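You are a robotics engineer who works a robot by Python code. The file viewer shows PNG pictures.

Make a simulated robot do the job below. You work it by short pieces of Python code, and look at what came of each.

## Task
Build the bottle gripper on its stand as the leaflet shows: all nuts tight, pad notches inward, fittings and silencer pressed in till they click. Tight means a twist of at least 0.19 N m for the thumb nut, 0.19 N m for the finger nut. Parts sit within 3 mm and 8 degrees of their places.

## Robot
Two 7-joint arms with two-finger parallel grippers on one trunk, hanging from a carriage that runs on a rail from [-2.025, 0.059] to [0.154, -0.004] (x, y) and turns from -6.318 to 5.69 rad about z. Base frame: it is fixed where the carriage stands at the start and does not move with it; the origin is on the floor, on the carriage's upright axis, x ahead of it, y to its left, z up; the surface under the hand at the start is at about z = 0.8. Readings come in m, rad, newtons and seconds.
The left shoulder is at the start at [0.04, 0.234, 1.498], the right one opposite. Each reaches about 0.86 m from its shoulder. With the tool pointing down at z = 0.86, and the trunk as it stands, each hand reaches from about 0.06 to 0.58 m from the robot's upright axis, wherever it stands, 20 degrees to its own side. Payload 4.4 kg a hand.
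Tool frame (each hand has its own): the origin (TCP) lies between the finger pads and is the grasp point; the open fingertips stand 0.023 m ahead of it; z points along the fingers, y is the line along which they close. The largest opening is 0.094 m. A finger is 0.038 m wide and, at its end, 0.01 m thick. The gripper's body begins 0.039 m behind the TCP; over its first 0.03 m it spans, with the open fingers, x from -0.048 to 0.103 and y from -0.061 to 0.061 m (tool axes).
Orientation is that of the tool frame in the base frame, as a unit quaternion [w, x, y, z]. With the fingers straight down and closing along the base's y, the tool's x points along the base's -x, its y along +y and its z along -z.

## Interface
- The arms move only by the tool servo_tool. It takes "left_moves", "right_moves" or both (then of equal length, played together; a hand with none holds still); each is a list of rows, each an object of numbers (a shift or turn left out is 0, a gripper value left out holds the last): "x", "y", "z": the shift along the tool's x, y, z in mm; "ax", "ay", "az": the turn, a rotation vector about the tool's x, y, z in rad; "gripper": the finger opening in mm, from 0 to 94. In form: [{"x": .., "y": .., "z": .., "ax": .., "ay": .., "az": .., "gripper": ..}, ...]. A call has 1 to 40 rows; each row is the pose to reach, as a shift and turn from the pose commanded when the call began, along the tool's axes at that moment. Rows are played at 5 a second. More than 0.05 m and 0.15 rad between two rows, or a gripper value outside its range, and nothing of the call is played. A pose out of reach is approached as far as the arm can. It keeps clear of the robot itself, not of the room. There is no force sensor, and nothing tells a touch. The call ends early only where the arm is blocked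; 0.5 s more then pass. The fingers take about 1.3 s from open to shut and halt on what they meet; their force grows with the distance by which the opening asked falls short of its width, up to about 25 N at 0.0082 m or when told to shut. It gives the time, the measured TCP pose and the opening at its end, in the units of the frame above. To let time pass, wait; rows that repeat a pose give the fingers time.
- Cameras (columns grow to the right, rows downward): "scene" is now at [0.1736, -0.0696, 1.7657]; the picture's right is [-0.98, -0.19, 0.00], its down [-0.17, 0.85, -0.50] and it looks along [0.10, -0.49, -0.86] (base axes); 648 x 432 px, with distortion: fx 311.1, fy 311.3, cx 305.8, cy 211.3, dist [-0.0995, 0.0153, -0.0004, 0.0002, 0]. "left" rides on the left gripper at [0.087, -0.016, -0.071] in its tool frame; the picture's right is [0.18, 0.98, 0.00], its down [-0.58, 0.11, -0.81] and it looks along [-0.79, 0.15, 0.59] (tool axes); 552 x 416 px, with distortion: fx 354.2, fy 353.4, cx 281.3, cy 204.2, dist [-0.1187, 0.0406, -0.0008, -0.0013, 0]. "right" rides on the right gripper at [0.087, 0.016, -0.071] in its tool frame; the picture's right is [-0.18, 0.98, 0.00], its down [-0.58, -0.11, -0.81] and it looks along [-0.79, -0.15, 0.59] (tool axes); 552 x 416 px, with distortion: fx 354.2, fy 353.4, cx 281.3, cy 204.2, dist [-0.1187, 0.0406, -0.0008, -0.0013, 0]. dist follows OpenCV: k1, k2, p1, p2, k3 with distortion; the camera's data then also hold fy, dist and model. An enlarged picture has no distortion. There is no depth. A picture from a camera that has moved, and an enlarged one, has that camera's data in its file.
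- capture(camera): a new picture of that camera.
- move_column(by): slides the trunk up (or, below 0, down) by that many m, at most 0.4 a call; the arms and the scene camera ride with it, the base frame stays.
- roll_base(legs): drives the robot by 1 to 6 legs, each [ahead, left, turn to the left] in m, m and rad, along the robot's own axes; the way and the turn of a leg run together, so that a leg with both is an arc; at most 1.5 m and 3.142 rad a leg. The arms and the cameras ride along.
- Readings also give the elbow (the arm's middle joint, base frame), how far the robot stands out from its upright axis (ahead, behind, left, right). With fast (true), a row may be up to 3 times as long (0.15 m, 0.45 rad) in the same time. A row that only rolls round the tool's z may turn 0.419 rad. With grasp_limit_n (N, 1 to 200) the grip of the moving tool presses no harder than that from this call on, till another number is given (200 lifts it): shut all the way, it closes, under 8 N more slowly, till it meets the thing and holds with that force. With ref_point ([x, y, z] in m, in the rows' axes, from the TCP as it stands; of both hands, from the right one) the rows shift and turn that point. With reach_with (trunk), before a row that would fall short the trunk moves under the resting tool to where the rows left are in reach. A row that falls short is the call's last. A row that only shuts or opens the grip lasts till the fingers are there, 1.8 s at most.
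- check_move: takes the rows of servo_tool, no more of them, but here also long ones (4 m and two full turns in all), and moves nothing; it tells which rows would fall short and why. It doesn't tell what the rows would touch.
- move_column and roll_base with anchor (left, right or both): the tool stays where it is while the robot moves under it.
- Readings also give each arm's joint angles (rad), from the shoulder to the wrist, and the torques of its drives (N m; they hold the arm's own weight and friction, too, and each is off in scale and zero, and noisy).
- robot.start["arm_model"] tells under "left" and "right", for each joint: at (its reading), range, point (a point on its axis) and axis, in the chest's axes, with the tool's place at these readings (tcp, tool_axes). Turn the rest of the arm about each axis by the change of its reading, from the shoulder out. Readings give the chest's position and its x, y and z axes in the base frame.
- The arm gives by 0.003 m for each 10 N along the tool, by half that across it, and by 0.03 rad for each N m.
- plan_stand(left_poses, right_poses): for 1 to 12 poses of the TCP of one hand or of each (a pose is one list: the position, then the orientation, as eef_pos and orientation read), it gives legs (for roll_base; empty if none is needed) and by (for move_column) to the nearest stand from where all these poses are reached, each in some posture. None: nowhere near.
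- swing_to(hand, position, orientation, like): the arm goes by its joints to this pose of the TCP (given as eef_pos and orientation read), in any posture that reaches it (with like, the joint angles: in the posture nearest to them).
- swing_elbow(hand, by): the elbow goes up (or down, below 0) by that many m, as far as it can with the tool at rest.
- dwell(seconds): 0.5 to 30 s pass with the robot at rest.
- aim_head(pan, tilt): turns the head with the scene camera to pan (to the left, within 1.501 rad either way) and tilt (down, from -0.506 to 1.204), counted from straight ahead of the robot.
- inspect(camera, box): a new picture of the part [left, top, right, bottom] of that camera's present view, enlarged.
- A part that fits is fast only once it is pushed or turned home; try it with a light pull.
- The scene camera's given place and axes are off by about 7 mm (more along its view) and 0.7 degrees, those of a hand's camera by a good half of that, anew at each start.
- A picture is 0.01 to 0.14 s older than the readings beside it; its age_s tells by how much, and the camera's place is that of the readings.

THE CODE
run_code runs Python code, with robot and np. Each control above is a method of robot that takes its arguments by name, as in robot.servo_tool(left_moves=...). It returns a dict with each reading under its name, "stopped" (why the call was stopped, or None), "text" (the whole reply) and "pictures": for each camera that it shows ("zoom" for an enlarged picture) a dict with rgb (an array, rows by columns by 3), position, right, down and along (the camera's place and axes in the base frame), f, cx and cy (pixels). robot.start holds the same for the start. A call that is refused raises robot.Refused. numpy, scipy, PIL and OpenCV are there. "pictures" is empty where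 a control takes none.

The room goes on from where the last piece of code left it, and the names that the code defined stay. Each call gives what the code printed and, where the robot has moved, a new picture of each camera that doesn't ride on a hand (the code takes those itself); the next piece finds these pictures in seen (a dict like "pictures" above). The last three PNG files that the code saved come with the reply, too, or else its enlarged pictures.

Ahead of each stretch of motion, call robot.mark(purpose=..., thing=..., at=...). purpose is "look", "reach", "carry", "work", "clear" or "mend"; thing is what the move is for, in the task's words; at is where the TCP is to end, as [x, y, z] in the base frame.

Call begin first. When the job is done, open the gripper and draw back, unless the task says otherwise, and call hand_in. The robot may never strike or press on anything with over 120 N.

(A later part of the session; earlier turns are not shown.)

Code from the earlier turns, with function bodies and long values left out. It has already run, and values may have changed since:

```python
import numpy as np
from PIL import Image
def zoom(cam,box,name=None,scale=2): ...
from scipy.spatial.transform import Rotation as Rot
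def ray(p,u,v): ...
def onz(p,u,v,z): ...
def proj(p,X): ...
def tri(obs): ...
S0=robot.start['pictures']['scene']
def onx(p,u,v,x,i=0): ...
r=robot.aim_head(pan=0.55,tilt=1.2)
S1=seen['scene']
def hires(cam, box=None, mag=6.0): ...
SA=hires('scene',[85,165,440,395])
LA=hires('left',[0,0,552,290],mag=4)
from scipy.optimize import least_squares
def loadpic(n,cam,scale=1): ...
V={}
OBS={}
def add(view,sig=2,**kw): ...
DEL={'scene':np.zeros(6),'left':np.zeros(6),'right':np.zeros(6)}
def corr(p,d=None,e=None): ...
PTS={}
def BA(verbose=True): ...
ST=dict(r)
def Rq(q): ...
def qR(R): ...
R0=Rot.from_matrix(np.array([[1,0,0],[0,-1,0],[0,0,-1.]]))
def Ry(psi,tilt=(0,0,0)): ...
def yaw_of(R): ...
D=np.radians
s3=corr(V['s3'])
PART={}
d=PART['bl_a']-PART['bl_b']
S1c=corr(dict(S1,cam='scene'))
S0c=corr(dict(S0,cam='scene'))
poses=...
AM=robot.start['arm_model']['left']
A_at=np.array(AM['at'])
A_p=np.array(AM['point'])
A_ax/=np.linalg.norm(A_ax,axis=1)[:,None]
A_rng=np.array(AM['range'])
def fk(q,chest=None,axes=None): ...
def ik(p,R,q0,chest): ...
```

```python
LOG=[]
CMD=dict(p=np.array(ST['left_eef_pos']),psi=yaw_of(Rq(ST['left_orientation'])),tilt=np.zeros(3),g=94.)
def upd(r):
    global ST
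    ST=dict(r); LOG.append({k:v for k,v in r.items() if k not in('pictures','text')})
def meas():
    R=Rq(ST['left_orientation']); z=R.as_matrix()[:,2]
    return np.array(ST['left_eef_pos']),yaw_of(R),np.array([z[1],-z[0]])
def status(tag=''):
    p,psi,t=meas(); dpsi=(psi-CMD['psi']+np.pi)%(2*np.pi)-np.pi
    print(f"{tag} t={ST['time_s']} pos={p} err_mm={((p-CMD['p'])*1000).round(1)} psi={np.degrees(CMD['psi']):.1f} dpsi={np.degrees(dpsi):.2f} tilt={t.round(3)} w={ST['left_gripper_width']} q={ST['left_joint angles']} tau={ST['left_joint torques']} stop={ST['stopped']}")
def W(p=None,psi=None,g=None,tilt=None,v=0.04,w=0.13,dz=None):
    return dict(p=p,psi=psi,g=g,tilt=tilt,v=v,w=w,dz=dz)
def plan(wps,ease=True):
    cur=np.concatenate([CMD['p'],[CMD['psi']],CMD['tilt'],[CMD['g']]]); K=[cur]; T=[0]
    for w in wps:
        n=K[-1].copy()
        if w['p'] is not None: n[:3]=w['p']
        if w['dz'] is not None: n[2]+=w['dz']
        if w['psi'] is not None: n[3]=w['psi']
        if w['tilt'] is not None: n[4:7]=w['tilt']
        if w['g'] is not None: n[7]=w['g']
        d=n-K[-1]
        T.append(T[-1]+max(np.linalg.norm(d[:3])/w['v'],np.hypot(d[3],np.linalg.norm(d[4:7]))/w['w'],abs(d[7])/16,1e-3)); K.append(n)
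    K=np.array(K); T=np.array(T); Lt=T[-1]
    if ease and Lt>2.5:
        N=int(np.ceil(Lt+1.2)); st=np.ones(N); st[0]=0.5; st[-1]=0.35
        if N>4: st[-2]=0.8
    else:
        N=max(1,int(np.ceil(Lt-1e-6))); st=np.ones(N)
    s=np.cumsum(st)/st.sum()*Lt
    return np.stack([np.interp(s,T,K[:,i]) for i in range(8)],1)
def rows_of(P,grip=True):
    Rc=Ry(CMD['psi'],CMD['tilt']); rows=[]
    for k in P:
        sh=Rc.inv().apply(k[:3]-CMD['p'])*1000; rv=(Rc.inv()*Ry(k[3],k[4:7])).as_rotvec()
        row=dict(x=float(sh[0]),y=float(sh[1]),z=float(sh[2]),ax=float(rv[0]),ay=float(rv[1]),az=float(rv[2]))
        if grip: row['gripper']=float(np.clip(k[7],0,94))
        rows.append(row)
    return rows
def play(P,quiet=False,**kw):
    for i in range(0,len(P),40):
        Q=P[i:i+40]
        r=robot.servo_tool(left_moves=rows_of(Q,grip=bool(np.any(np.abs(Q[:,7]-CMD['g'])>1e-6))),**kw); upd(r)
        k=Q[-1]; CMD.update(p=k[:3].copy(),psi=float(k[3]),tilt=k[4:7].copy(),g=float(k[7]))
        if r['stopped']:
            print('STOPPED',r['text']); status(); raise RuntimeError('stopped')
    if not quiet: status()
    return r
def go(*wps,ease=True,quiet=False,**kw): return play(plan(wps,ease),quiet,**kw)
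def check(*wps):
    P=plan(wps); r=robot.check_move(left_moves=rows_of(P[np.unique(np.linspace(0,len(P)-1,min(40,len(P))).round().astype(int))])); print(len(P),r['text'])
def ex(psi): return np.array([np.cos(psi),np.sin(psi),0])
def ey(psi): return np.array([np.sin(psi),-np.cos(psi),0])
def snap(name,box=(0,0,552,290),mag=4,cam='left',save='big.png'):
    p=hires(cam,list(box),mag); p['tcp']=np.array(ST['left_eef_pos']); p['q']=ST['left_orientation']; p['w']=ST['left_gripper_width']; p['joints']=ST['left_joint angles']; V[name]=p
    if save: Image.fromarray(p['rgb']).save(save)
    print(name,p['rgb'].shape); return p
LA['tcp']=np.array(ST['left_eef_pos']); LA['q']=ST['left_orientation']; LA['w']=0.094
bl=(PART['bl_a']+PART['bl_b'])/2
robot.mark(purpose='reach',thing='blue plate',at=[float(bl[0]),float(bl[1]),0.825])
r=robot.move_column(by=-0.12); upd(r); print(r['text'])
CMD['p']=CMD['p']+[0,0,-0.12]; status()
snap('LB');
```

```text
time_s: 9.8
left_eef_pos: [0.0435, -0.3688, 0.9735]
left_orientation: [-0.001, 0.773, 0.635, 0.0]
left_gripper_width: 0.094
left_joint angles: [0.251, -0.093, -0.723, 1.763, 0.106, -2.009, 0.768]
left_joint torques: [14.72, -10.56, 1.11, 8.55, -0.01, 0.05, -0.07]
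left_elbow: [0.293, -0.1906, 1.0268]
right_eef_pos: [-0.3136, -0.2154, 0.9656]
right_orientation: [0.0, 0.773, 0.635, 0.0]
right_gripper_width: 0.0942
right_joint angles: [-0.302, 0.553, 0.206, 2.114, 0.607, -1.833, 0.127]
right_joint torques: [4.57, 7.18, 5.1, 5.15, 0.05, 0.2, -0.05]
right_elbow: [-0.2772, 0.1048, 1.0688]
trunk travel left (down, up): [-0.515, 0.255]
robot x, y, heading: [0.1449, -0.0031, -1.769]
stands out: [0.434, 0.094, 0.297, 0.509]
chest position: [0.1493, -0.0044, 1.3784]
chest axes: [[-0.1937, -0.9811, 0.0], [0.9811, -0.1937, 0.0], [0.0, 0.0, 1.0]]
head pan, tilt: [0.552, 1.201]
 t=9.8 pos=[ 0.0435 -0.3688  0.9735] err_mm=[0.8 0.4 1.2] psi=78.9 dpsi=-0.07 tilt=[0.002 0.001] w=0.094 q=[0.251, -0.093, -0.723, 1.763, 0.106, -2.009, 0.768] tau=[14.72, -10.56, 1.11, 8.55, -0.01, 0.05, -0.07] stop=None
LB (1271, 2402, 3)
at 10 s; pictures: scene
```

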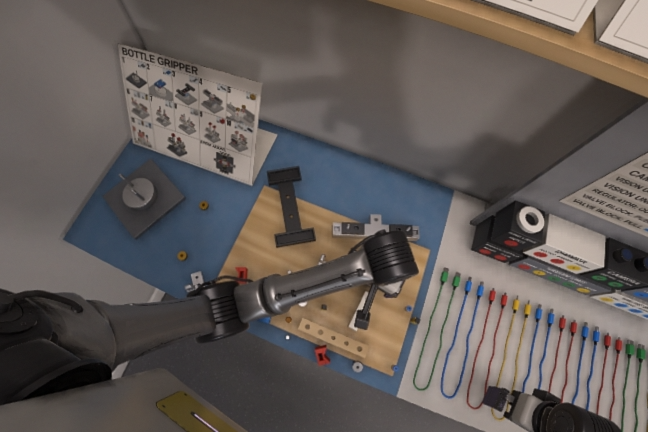

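View /workdir/runs/start0/big.png

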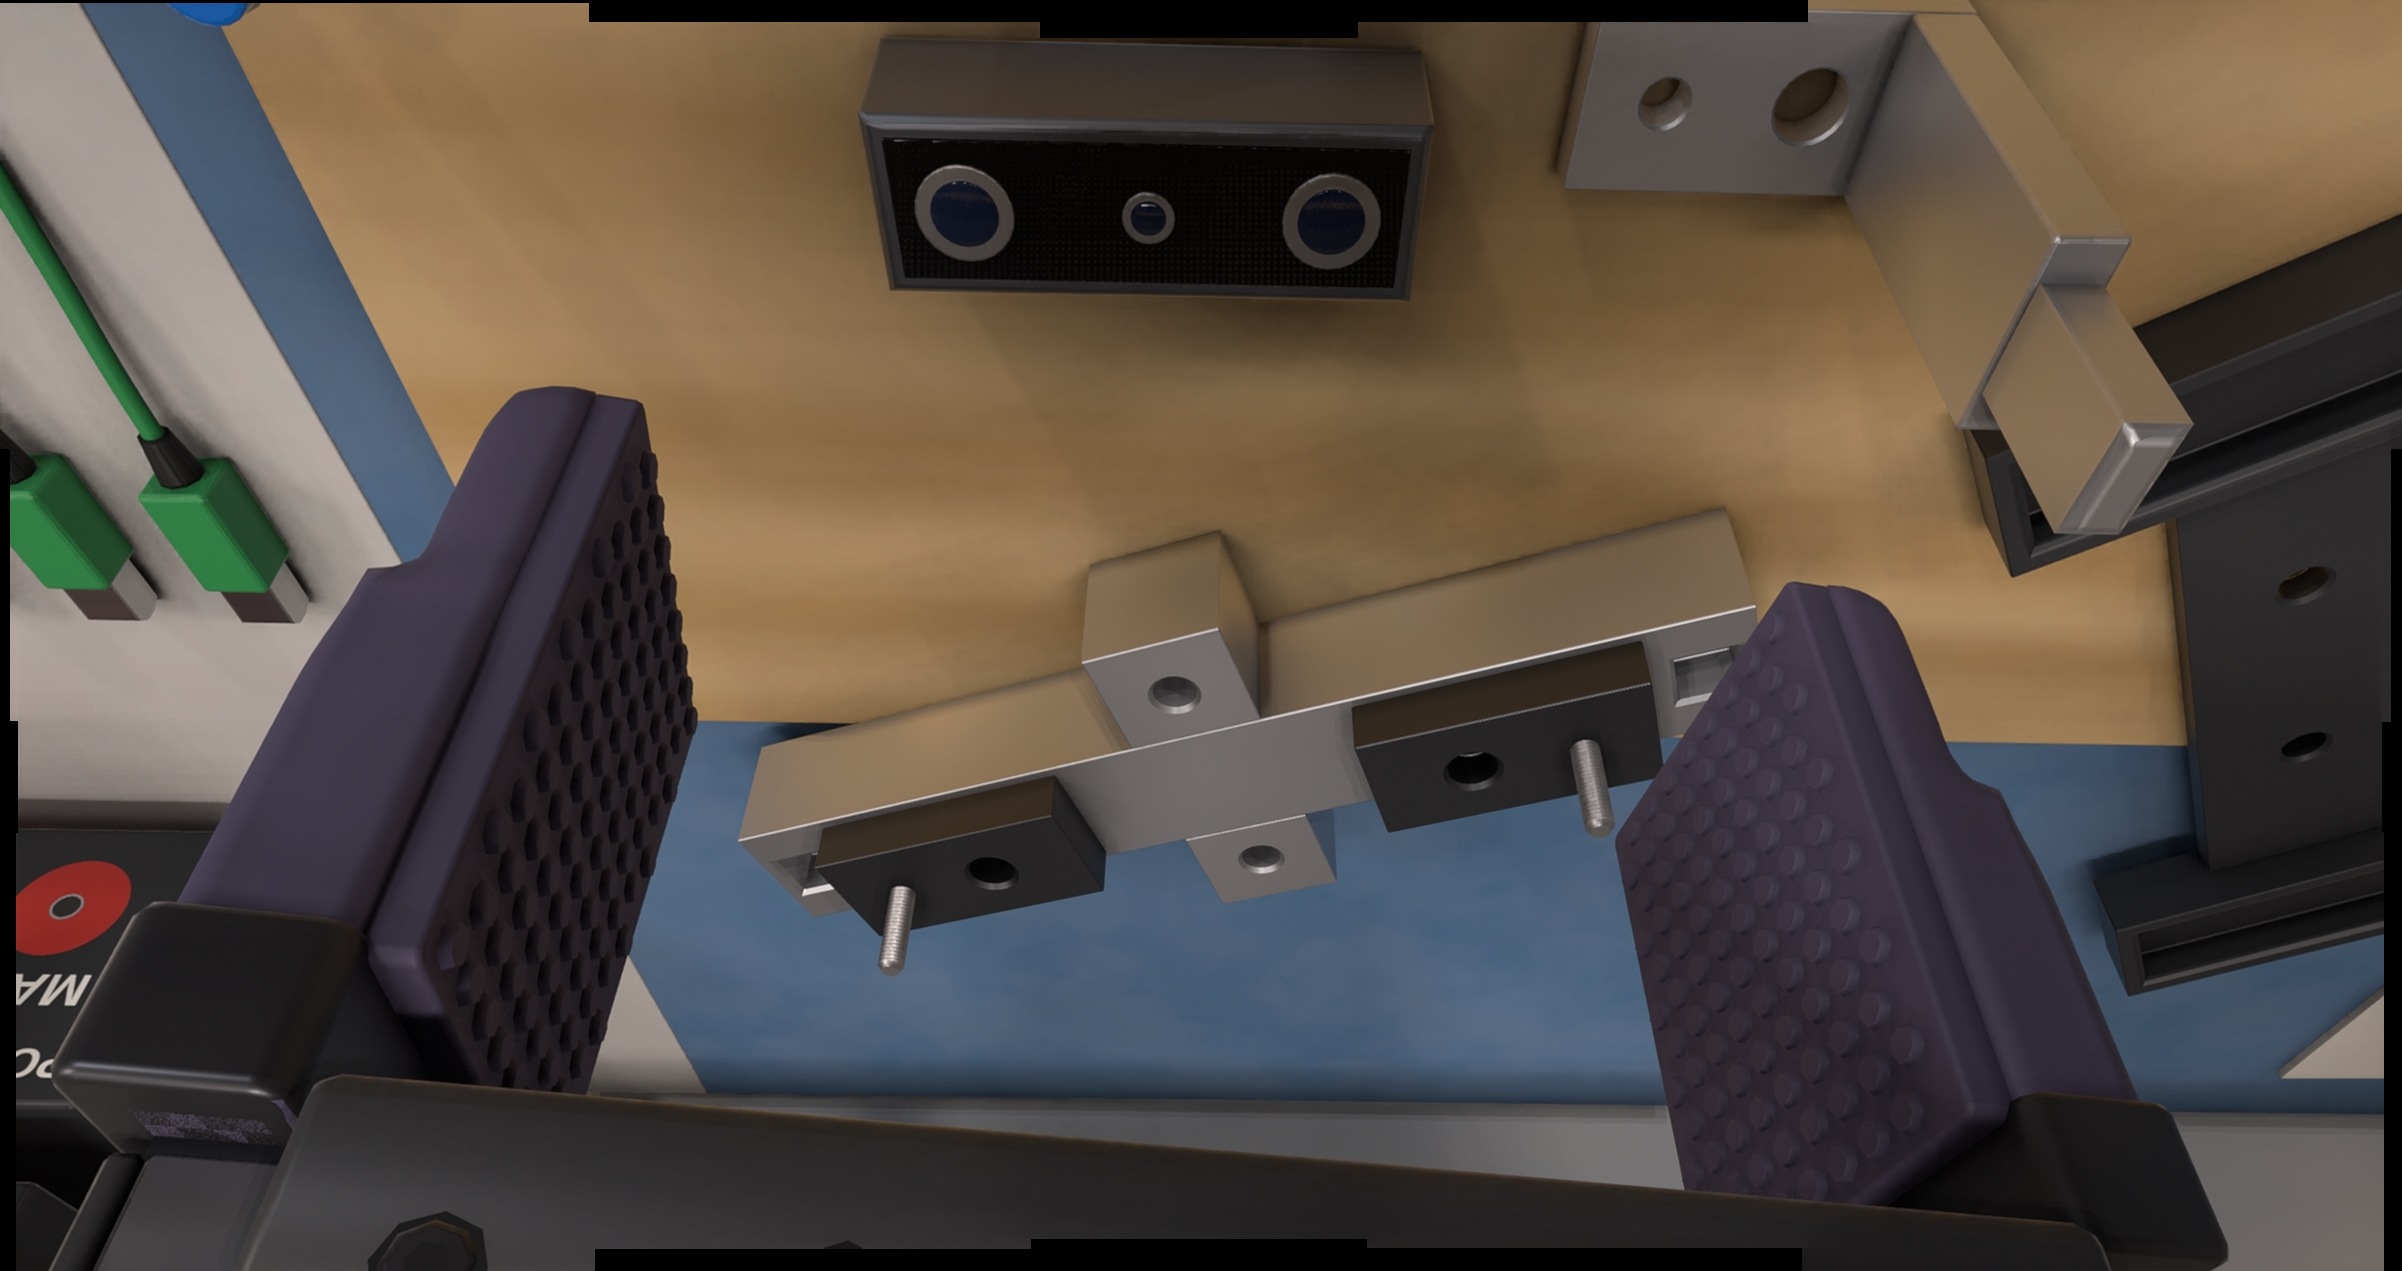

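```python
SB=snap('SB',[55,130,440,390],6,'scene',save='bigs.png')
add('LB',c_lnp=(1218,629),c_lnm=(1083,662),c_hn=(1174,694),c_hf=(1261,858),c_lfp=(1336,880),c_lfm=(1224,902),c_pn=(1756,606),c_mn=(739,840),c_mf=(814,916),c_sp=(1600,828),c_dp=(1473,769),c_dm=(992,872),c_sm=(891,967),c_pnb=(1724,507),c_slp1=(1650,683),c_slp2=(1356,747),c_slp3=(1389,831),c_lnpb=(1221,531),
    h_hn=(2306,584),h_hf=(2306,745),h_nmf=(2012,577),h_fmf=(2129,995),h_fmn=(2116,932),h_fmnb=(2093,881),
    k_l1=(964,213),k_l2=(1148,218),k_l3=(1331,221),f1_hs=(1665,103),f1_hd=(1810,106),f1_c1=(1565,188),f1_c2=(1844,195),f1_s1=(2056,238),f1_s2=(2131,238),f1_t=(2124,480))
add('s12',k_l3=(585,689),k_l2=(693,714),k_l1=(802,738),f1_hs=(371,702),f1_hd=(285,681),f1_c1=(428,663),f1_c2=(262,626),f1_s1=(255,646),f1_s2=(221,640),f1_t=(258,548))
psi=D(98.5)
h=np.array([bl[0],bl[1],0.885])+0.025*ex(psi)
go(W([0.19,-0.28,0.955],psi=D(92),g=80),W(h,psi,g=72))
snap('LC');
```

```text
SB (1730, 2536, 3)
 t=11.9 pos=[ 0.2433 -0.2198  0.8857] err_mm=[ 0.1 -0.   0.7] psi=98.5 dpsi=-0.22 tilt=[0.003 0.   ] w=0.0721 q=[-0.255, 0.45, -0.74, 2.194, 0.143, -1.696, 1.192] tau=[2.46, 3.41, 1.63, 9.39, 0.11, -0.02, -0.12] stop=None
LC (1271, 2402, 3)
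at 12 s; pictures: scene
```

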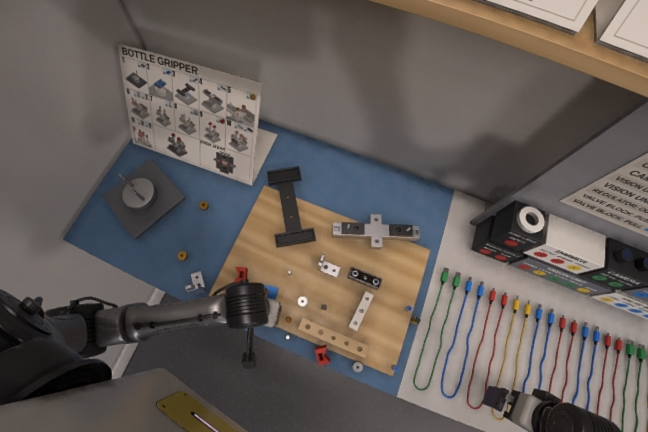

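View /workdir/runs/start0/big.png

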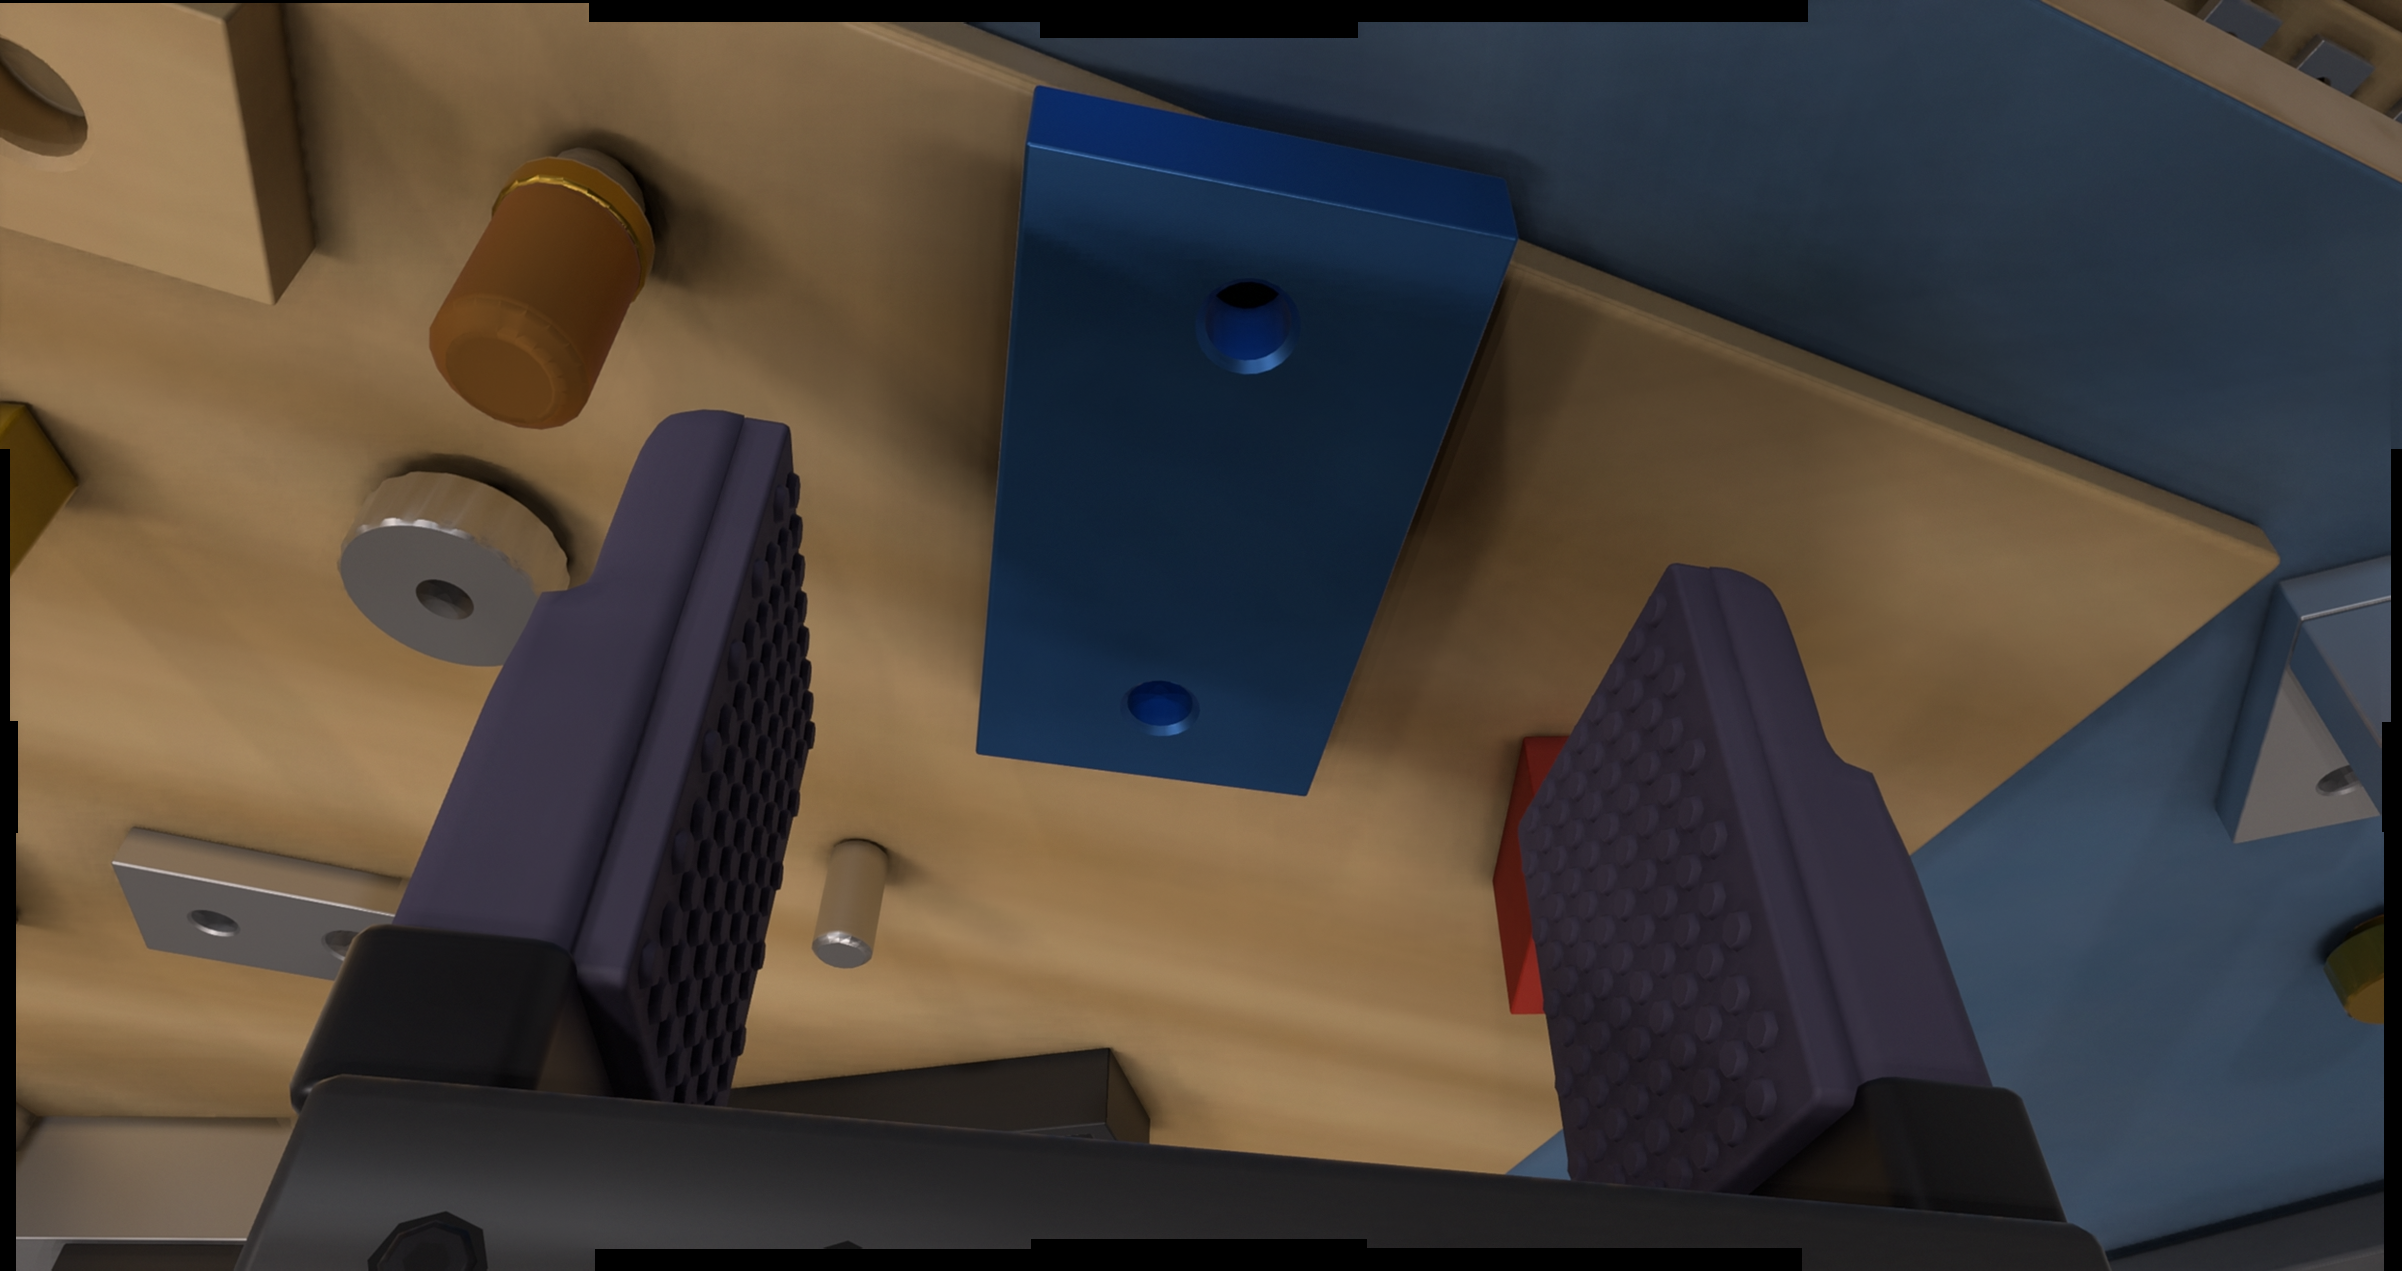

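View /workdir/runs/start0/bigs.png

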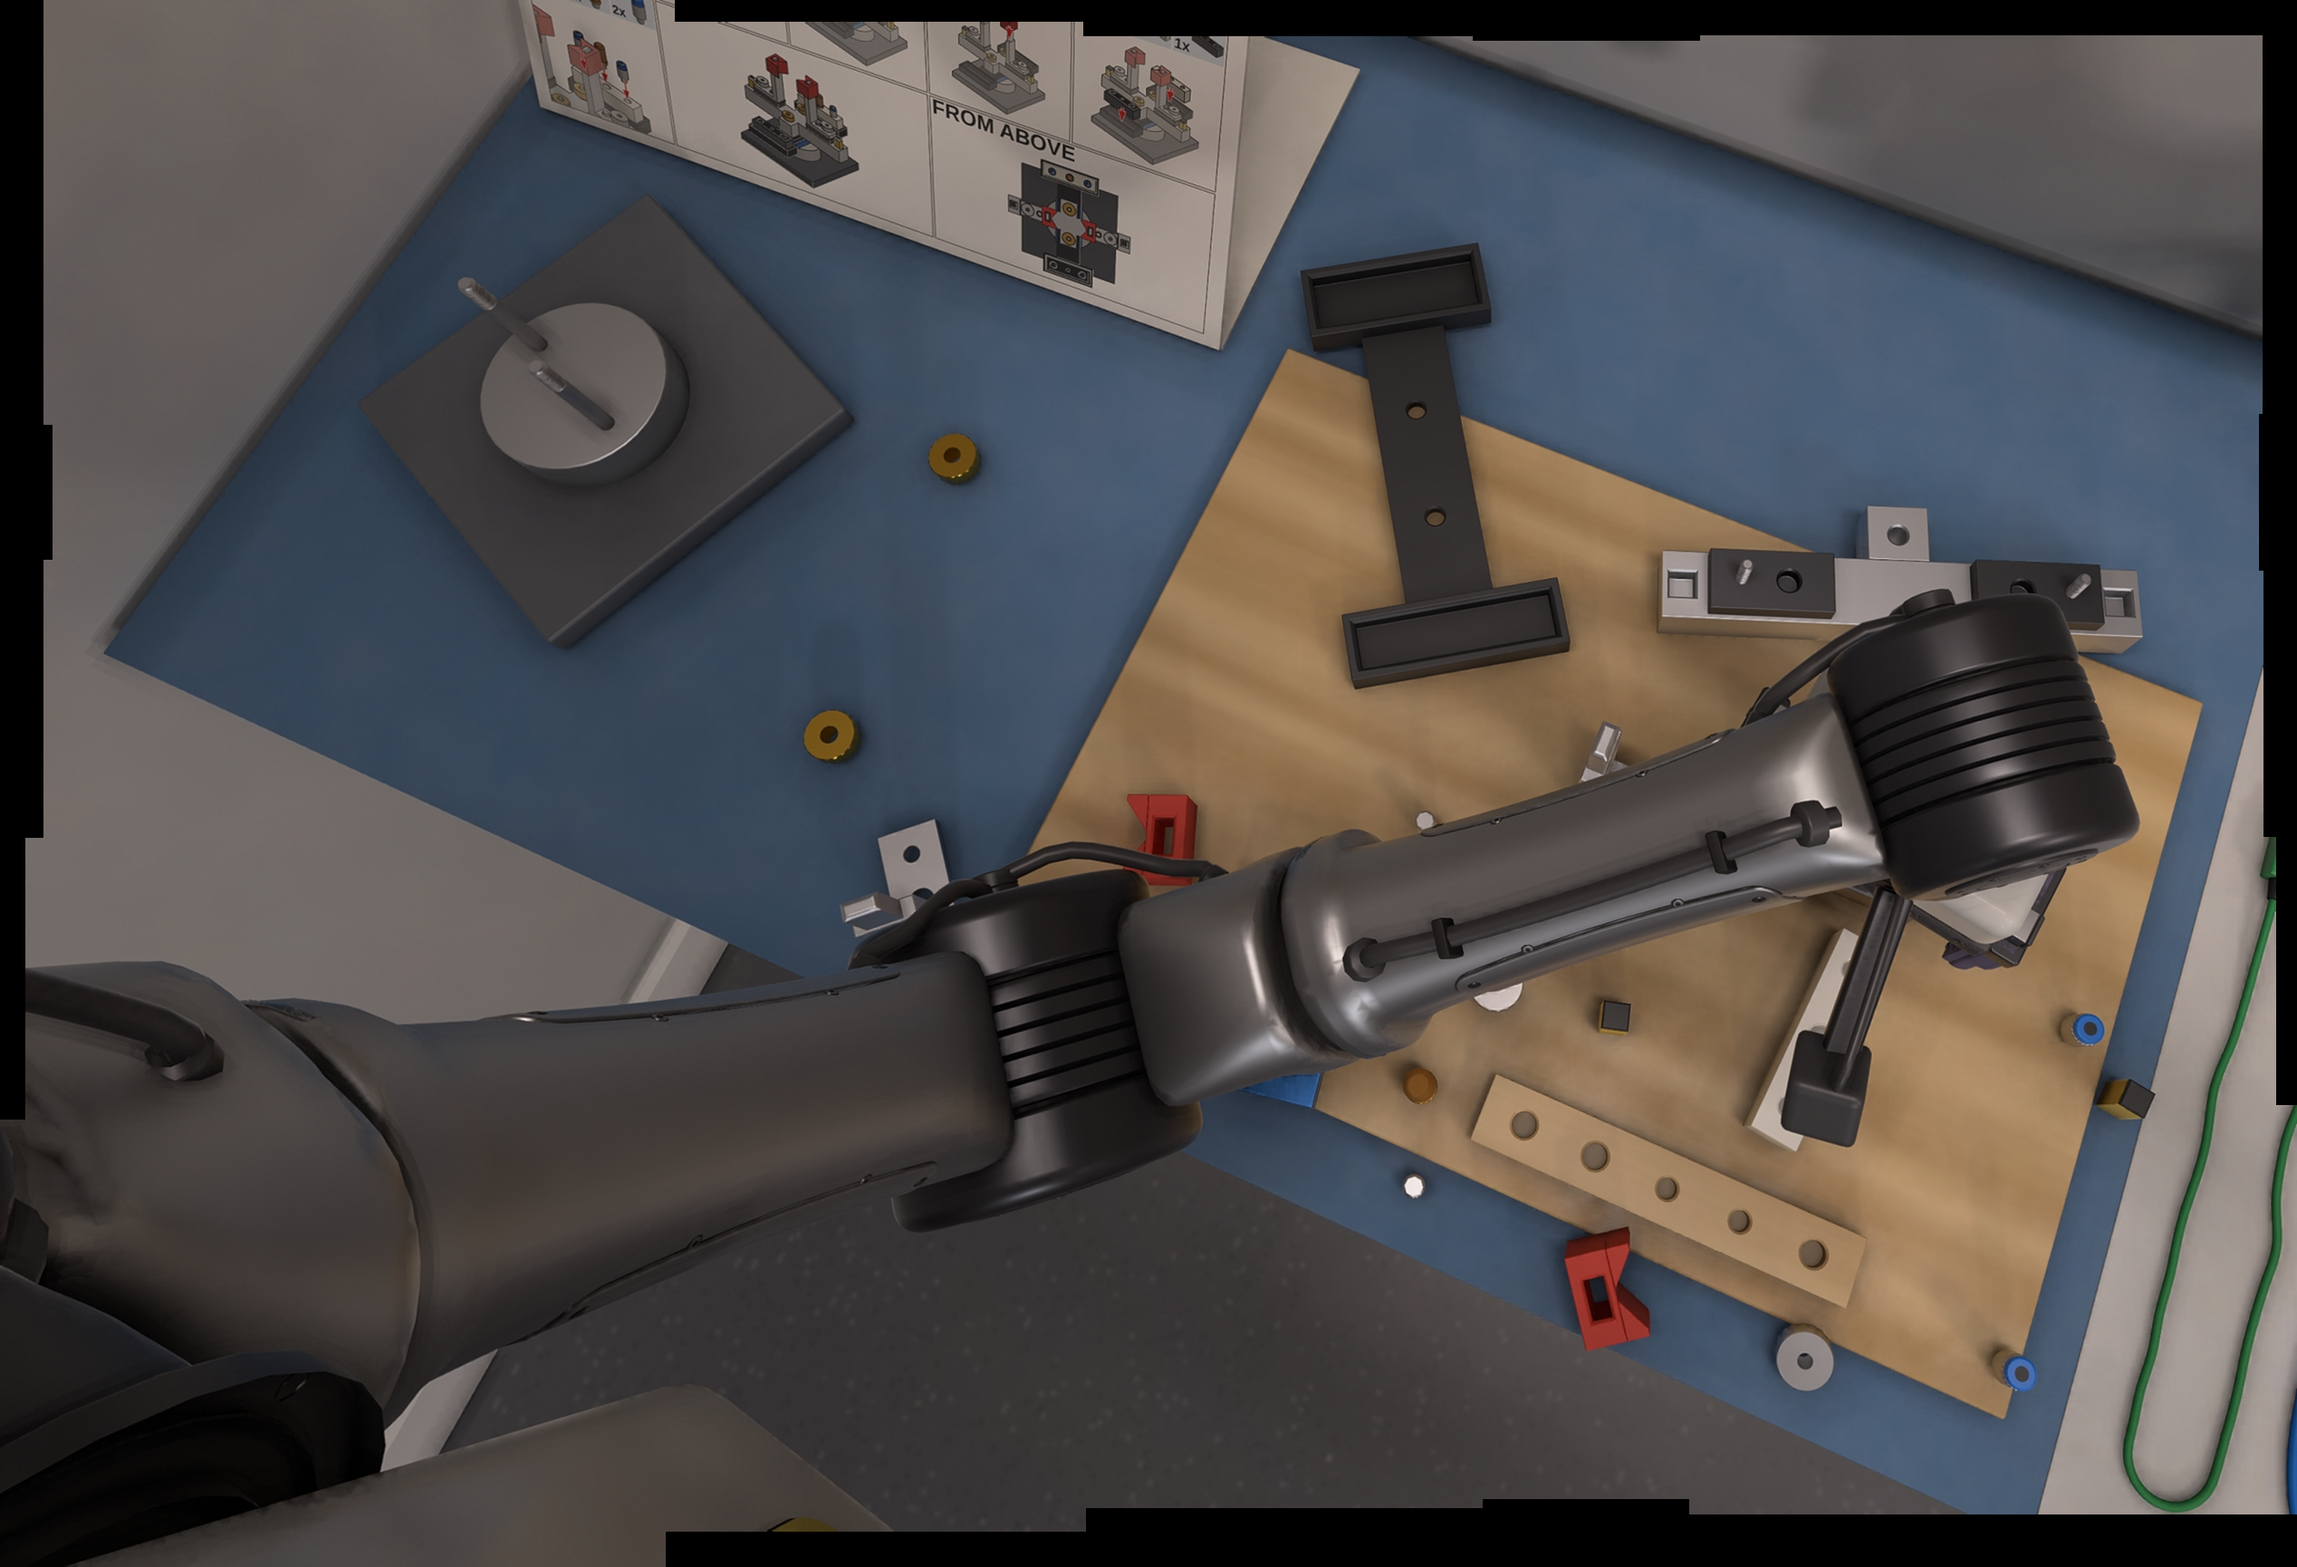

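```python
SC=snap('SC',[95,150,430,385],6,'scene',save='bigs.png')
def mountest():
    Ms=[];ps=[]
    for n,p in V.items():
        if p['cam']=='left' and 'q' in p:
            Rt=Rq(p['q']); Rc=Rot.from_matrix(np.stack([p['right'],p['down'],p['along']],1))
            Ms.append(Rt.inv()*Rc); ps.append(Rt.inv().apply(p['position']-p['tcp']))
    M=Rot.concatenate(Ms).mean()
    return M,np.mean(ps,0),np.array([(m*M.inv()).as_rotvec() for m in Ms]),np.array(ps)
MR,MP,a,b=mountest(); print(MR.as_matrix().T,MP,a,b)
```

```text
SC (1528, 2176, 3)
[[ 0.184   0.9829 -0.0013]
 [-0.5815  0.1078 -0.8064]
 [-0.7925  0.1492  0.5914]] [ 0.0868 -0.0155 -0.0711] [[ 0.0008  0.0015  0.    ]
 [-0.001  -0.0016 -0.0016]
 [ 0.0002  0.0001  0.0016]] [[ 0.0863 -0.0156 -0.0714]
 [ 0.0869 -0.0161 -0.0703]
 [ 0.0872 -0.0148 -0.0717]]
at 12 s; pictures: none, as the robot has not moved
```

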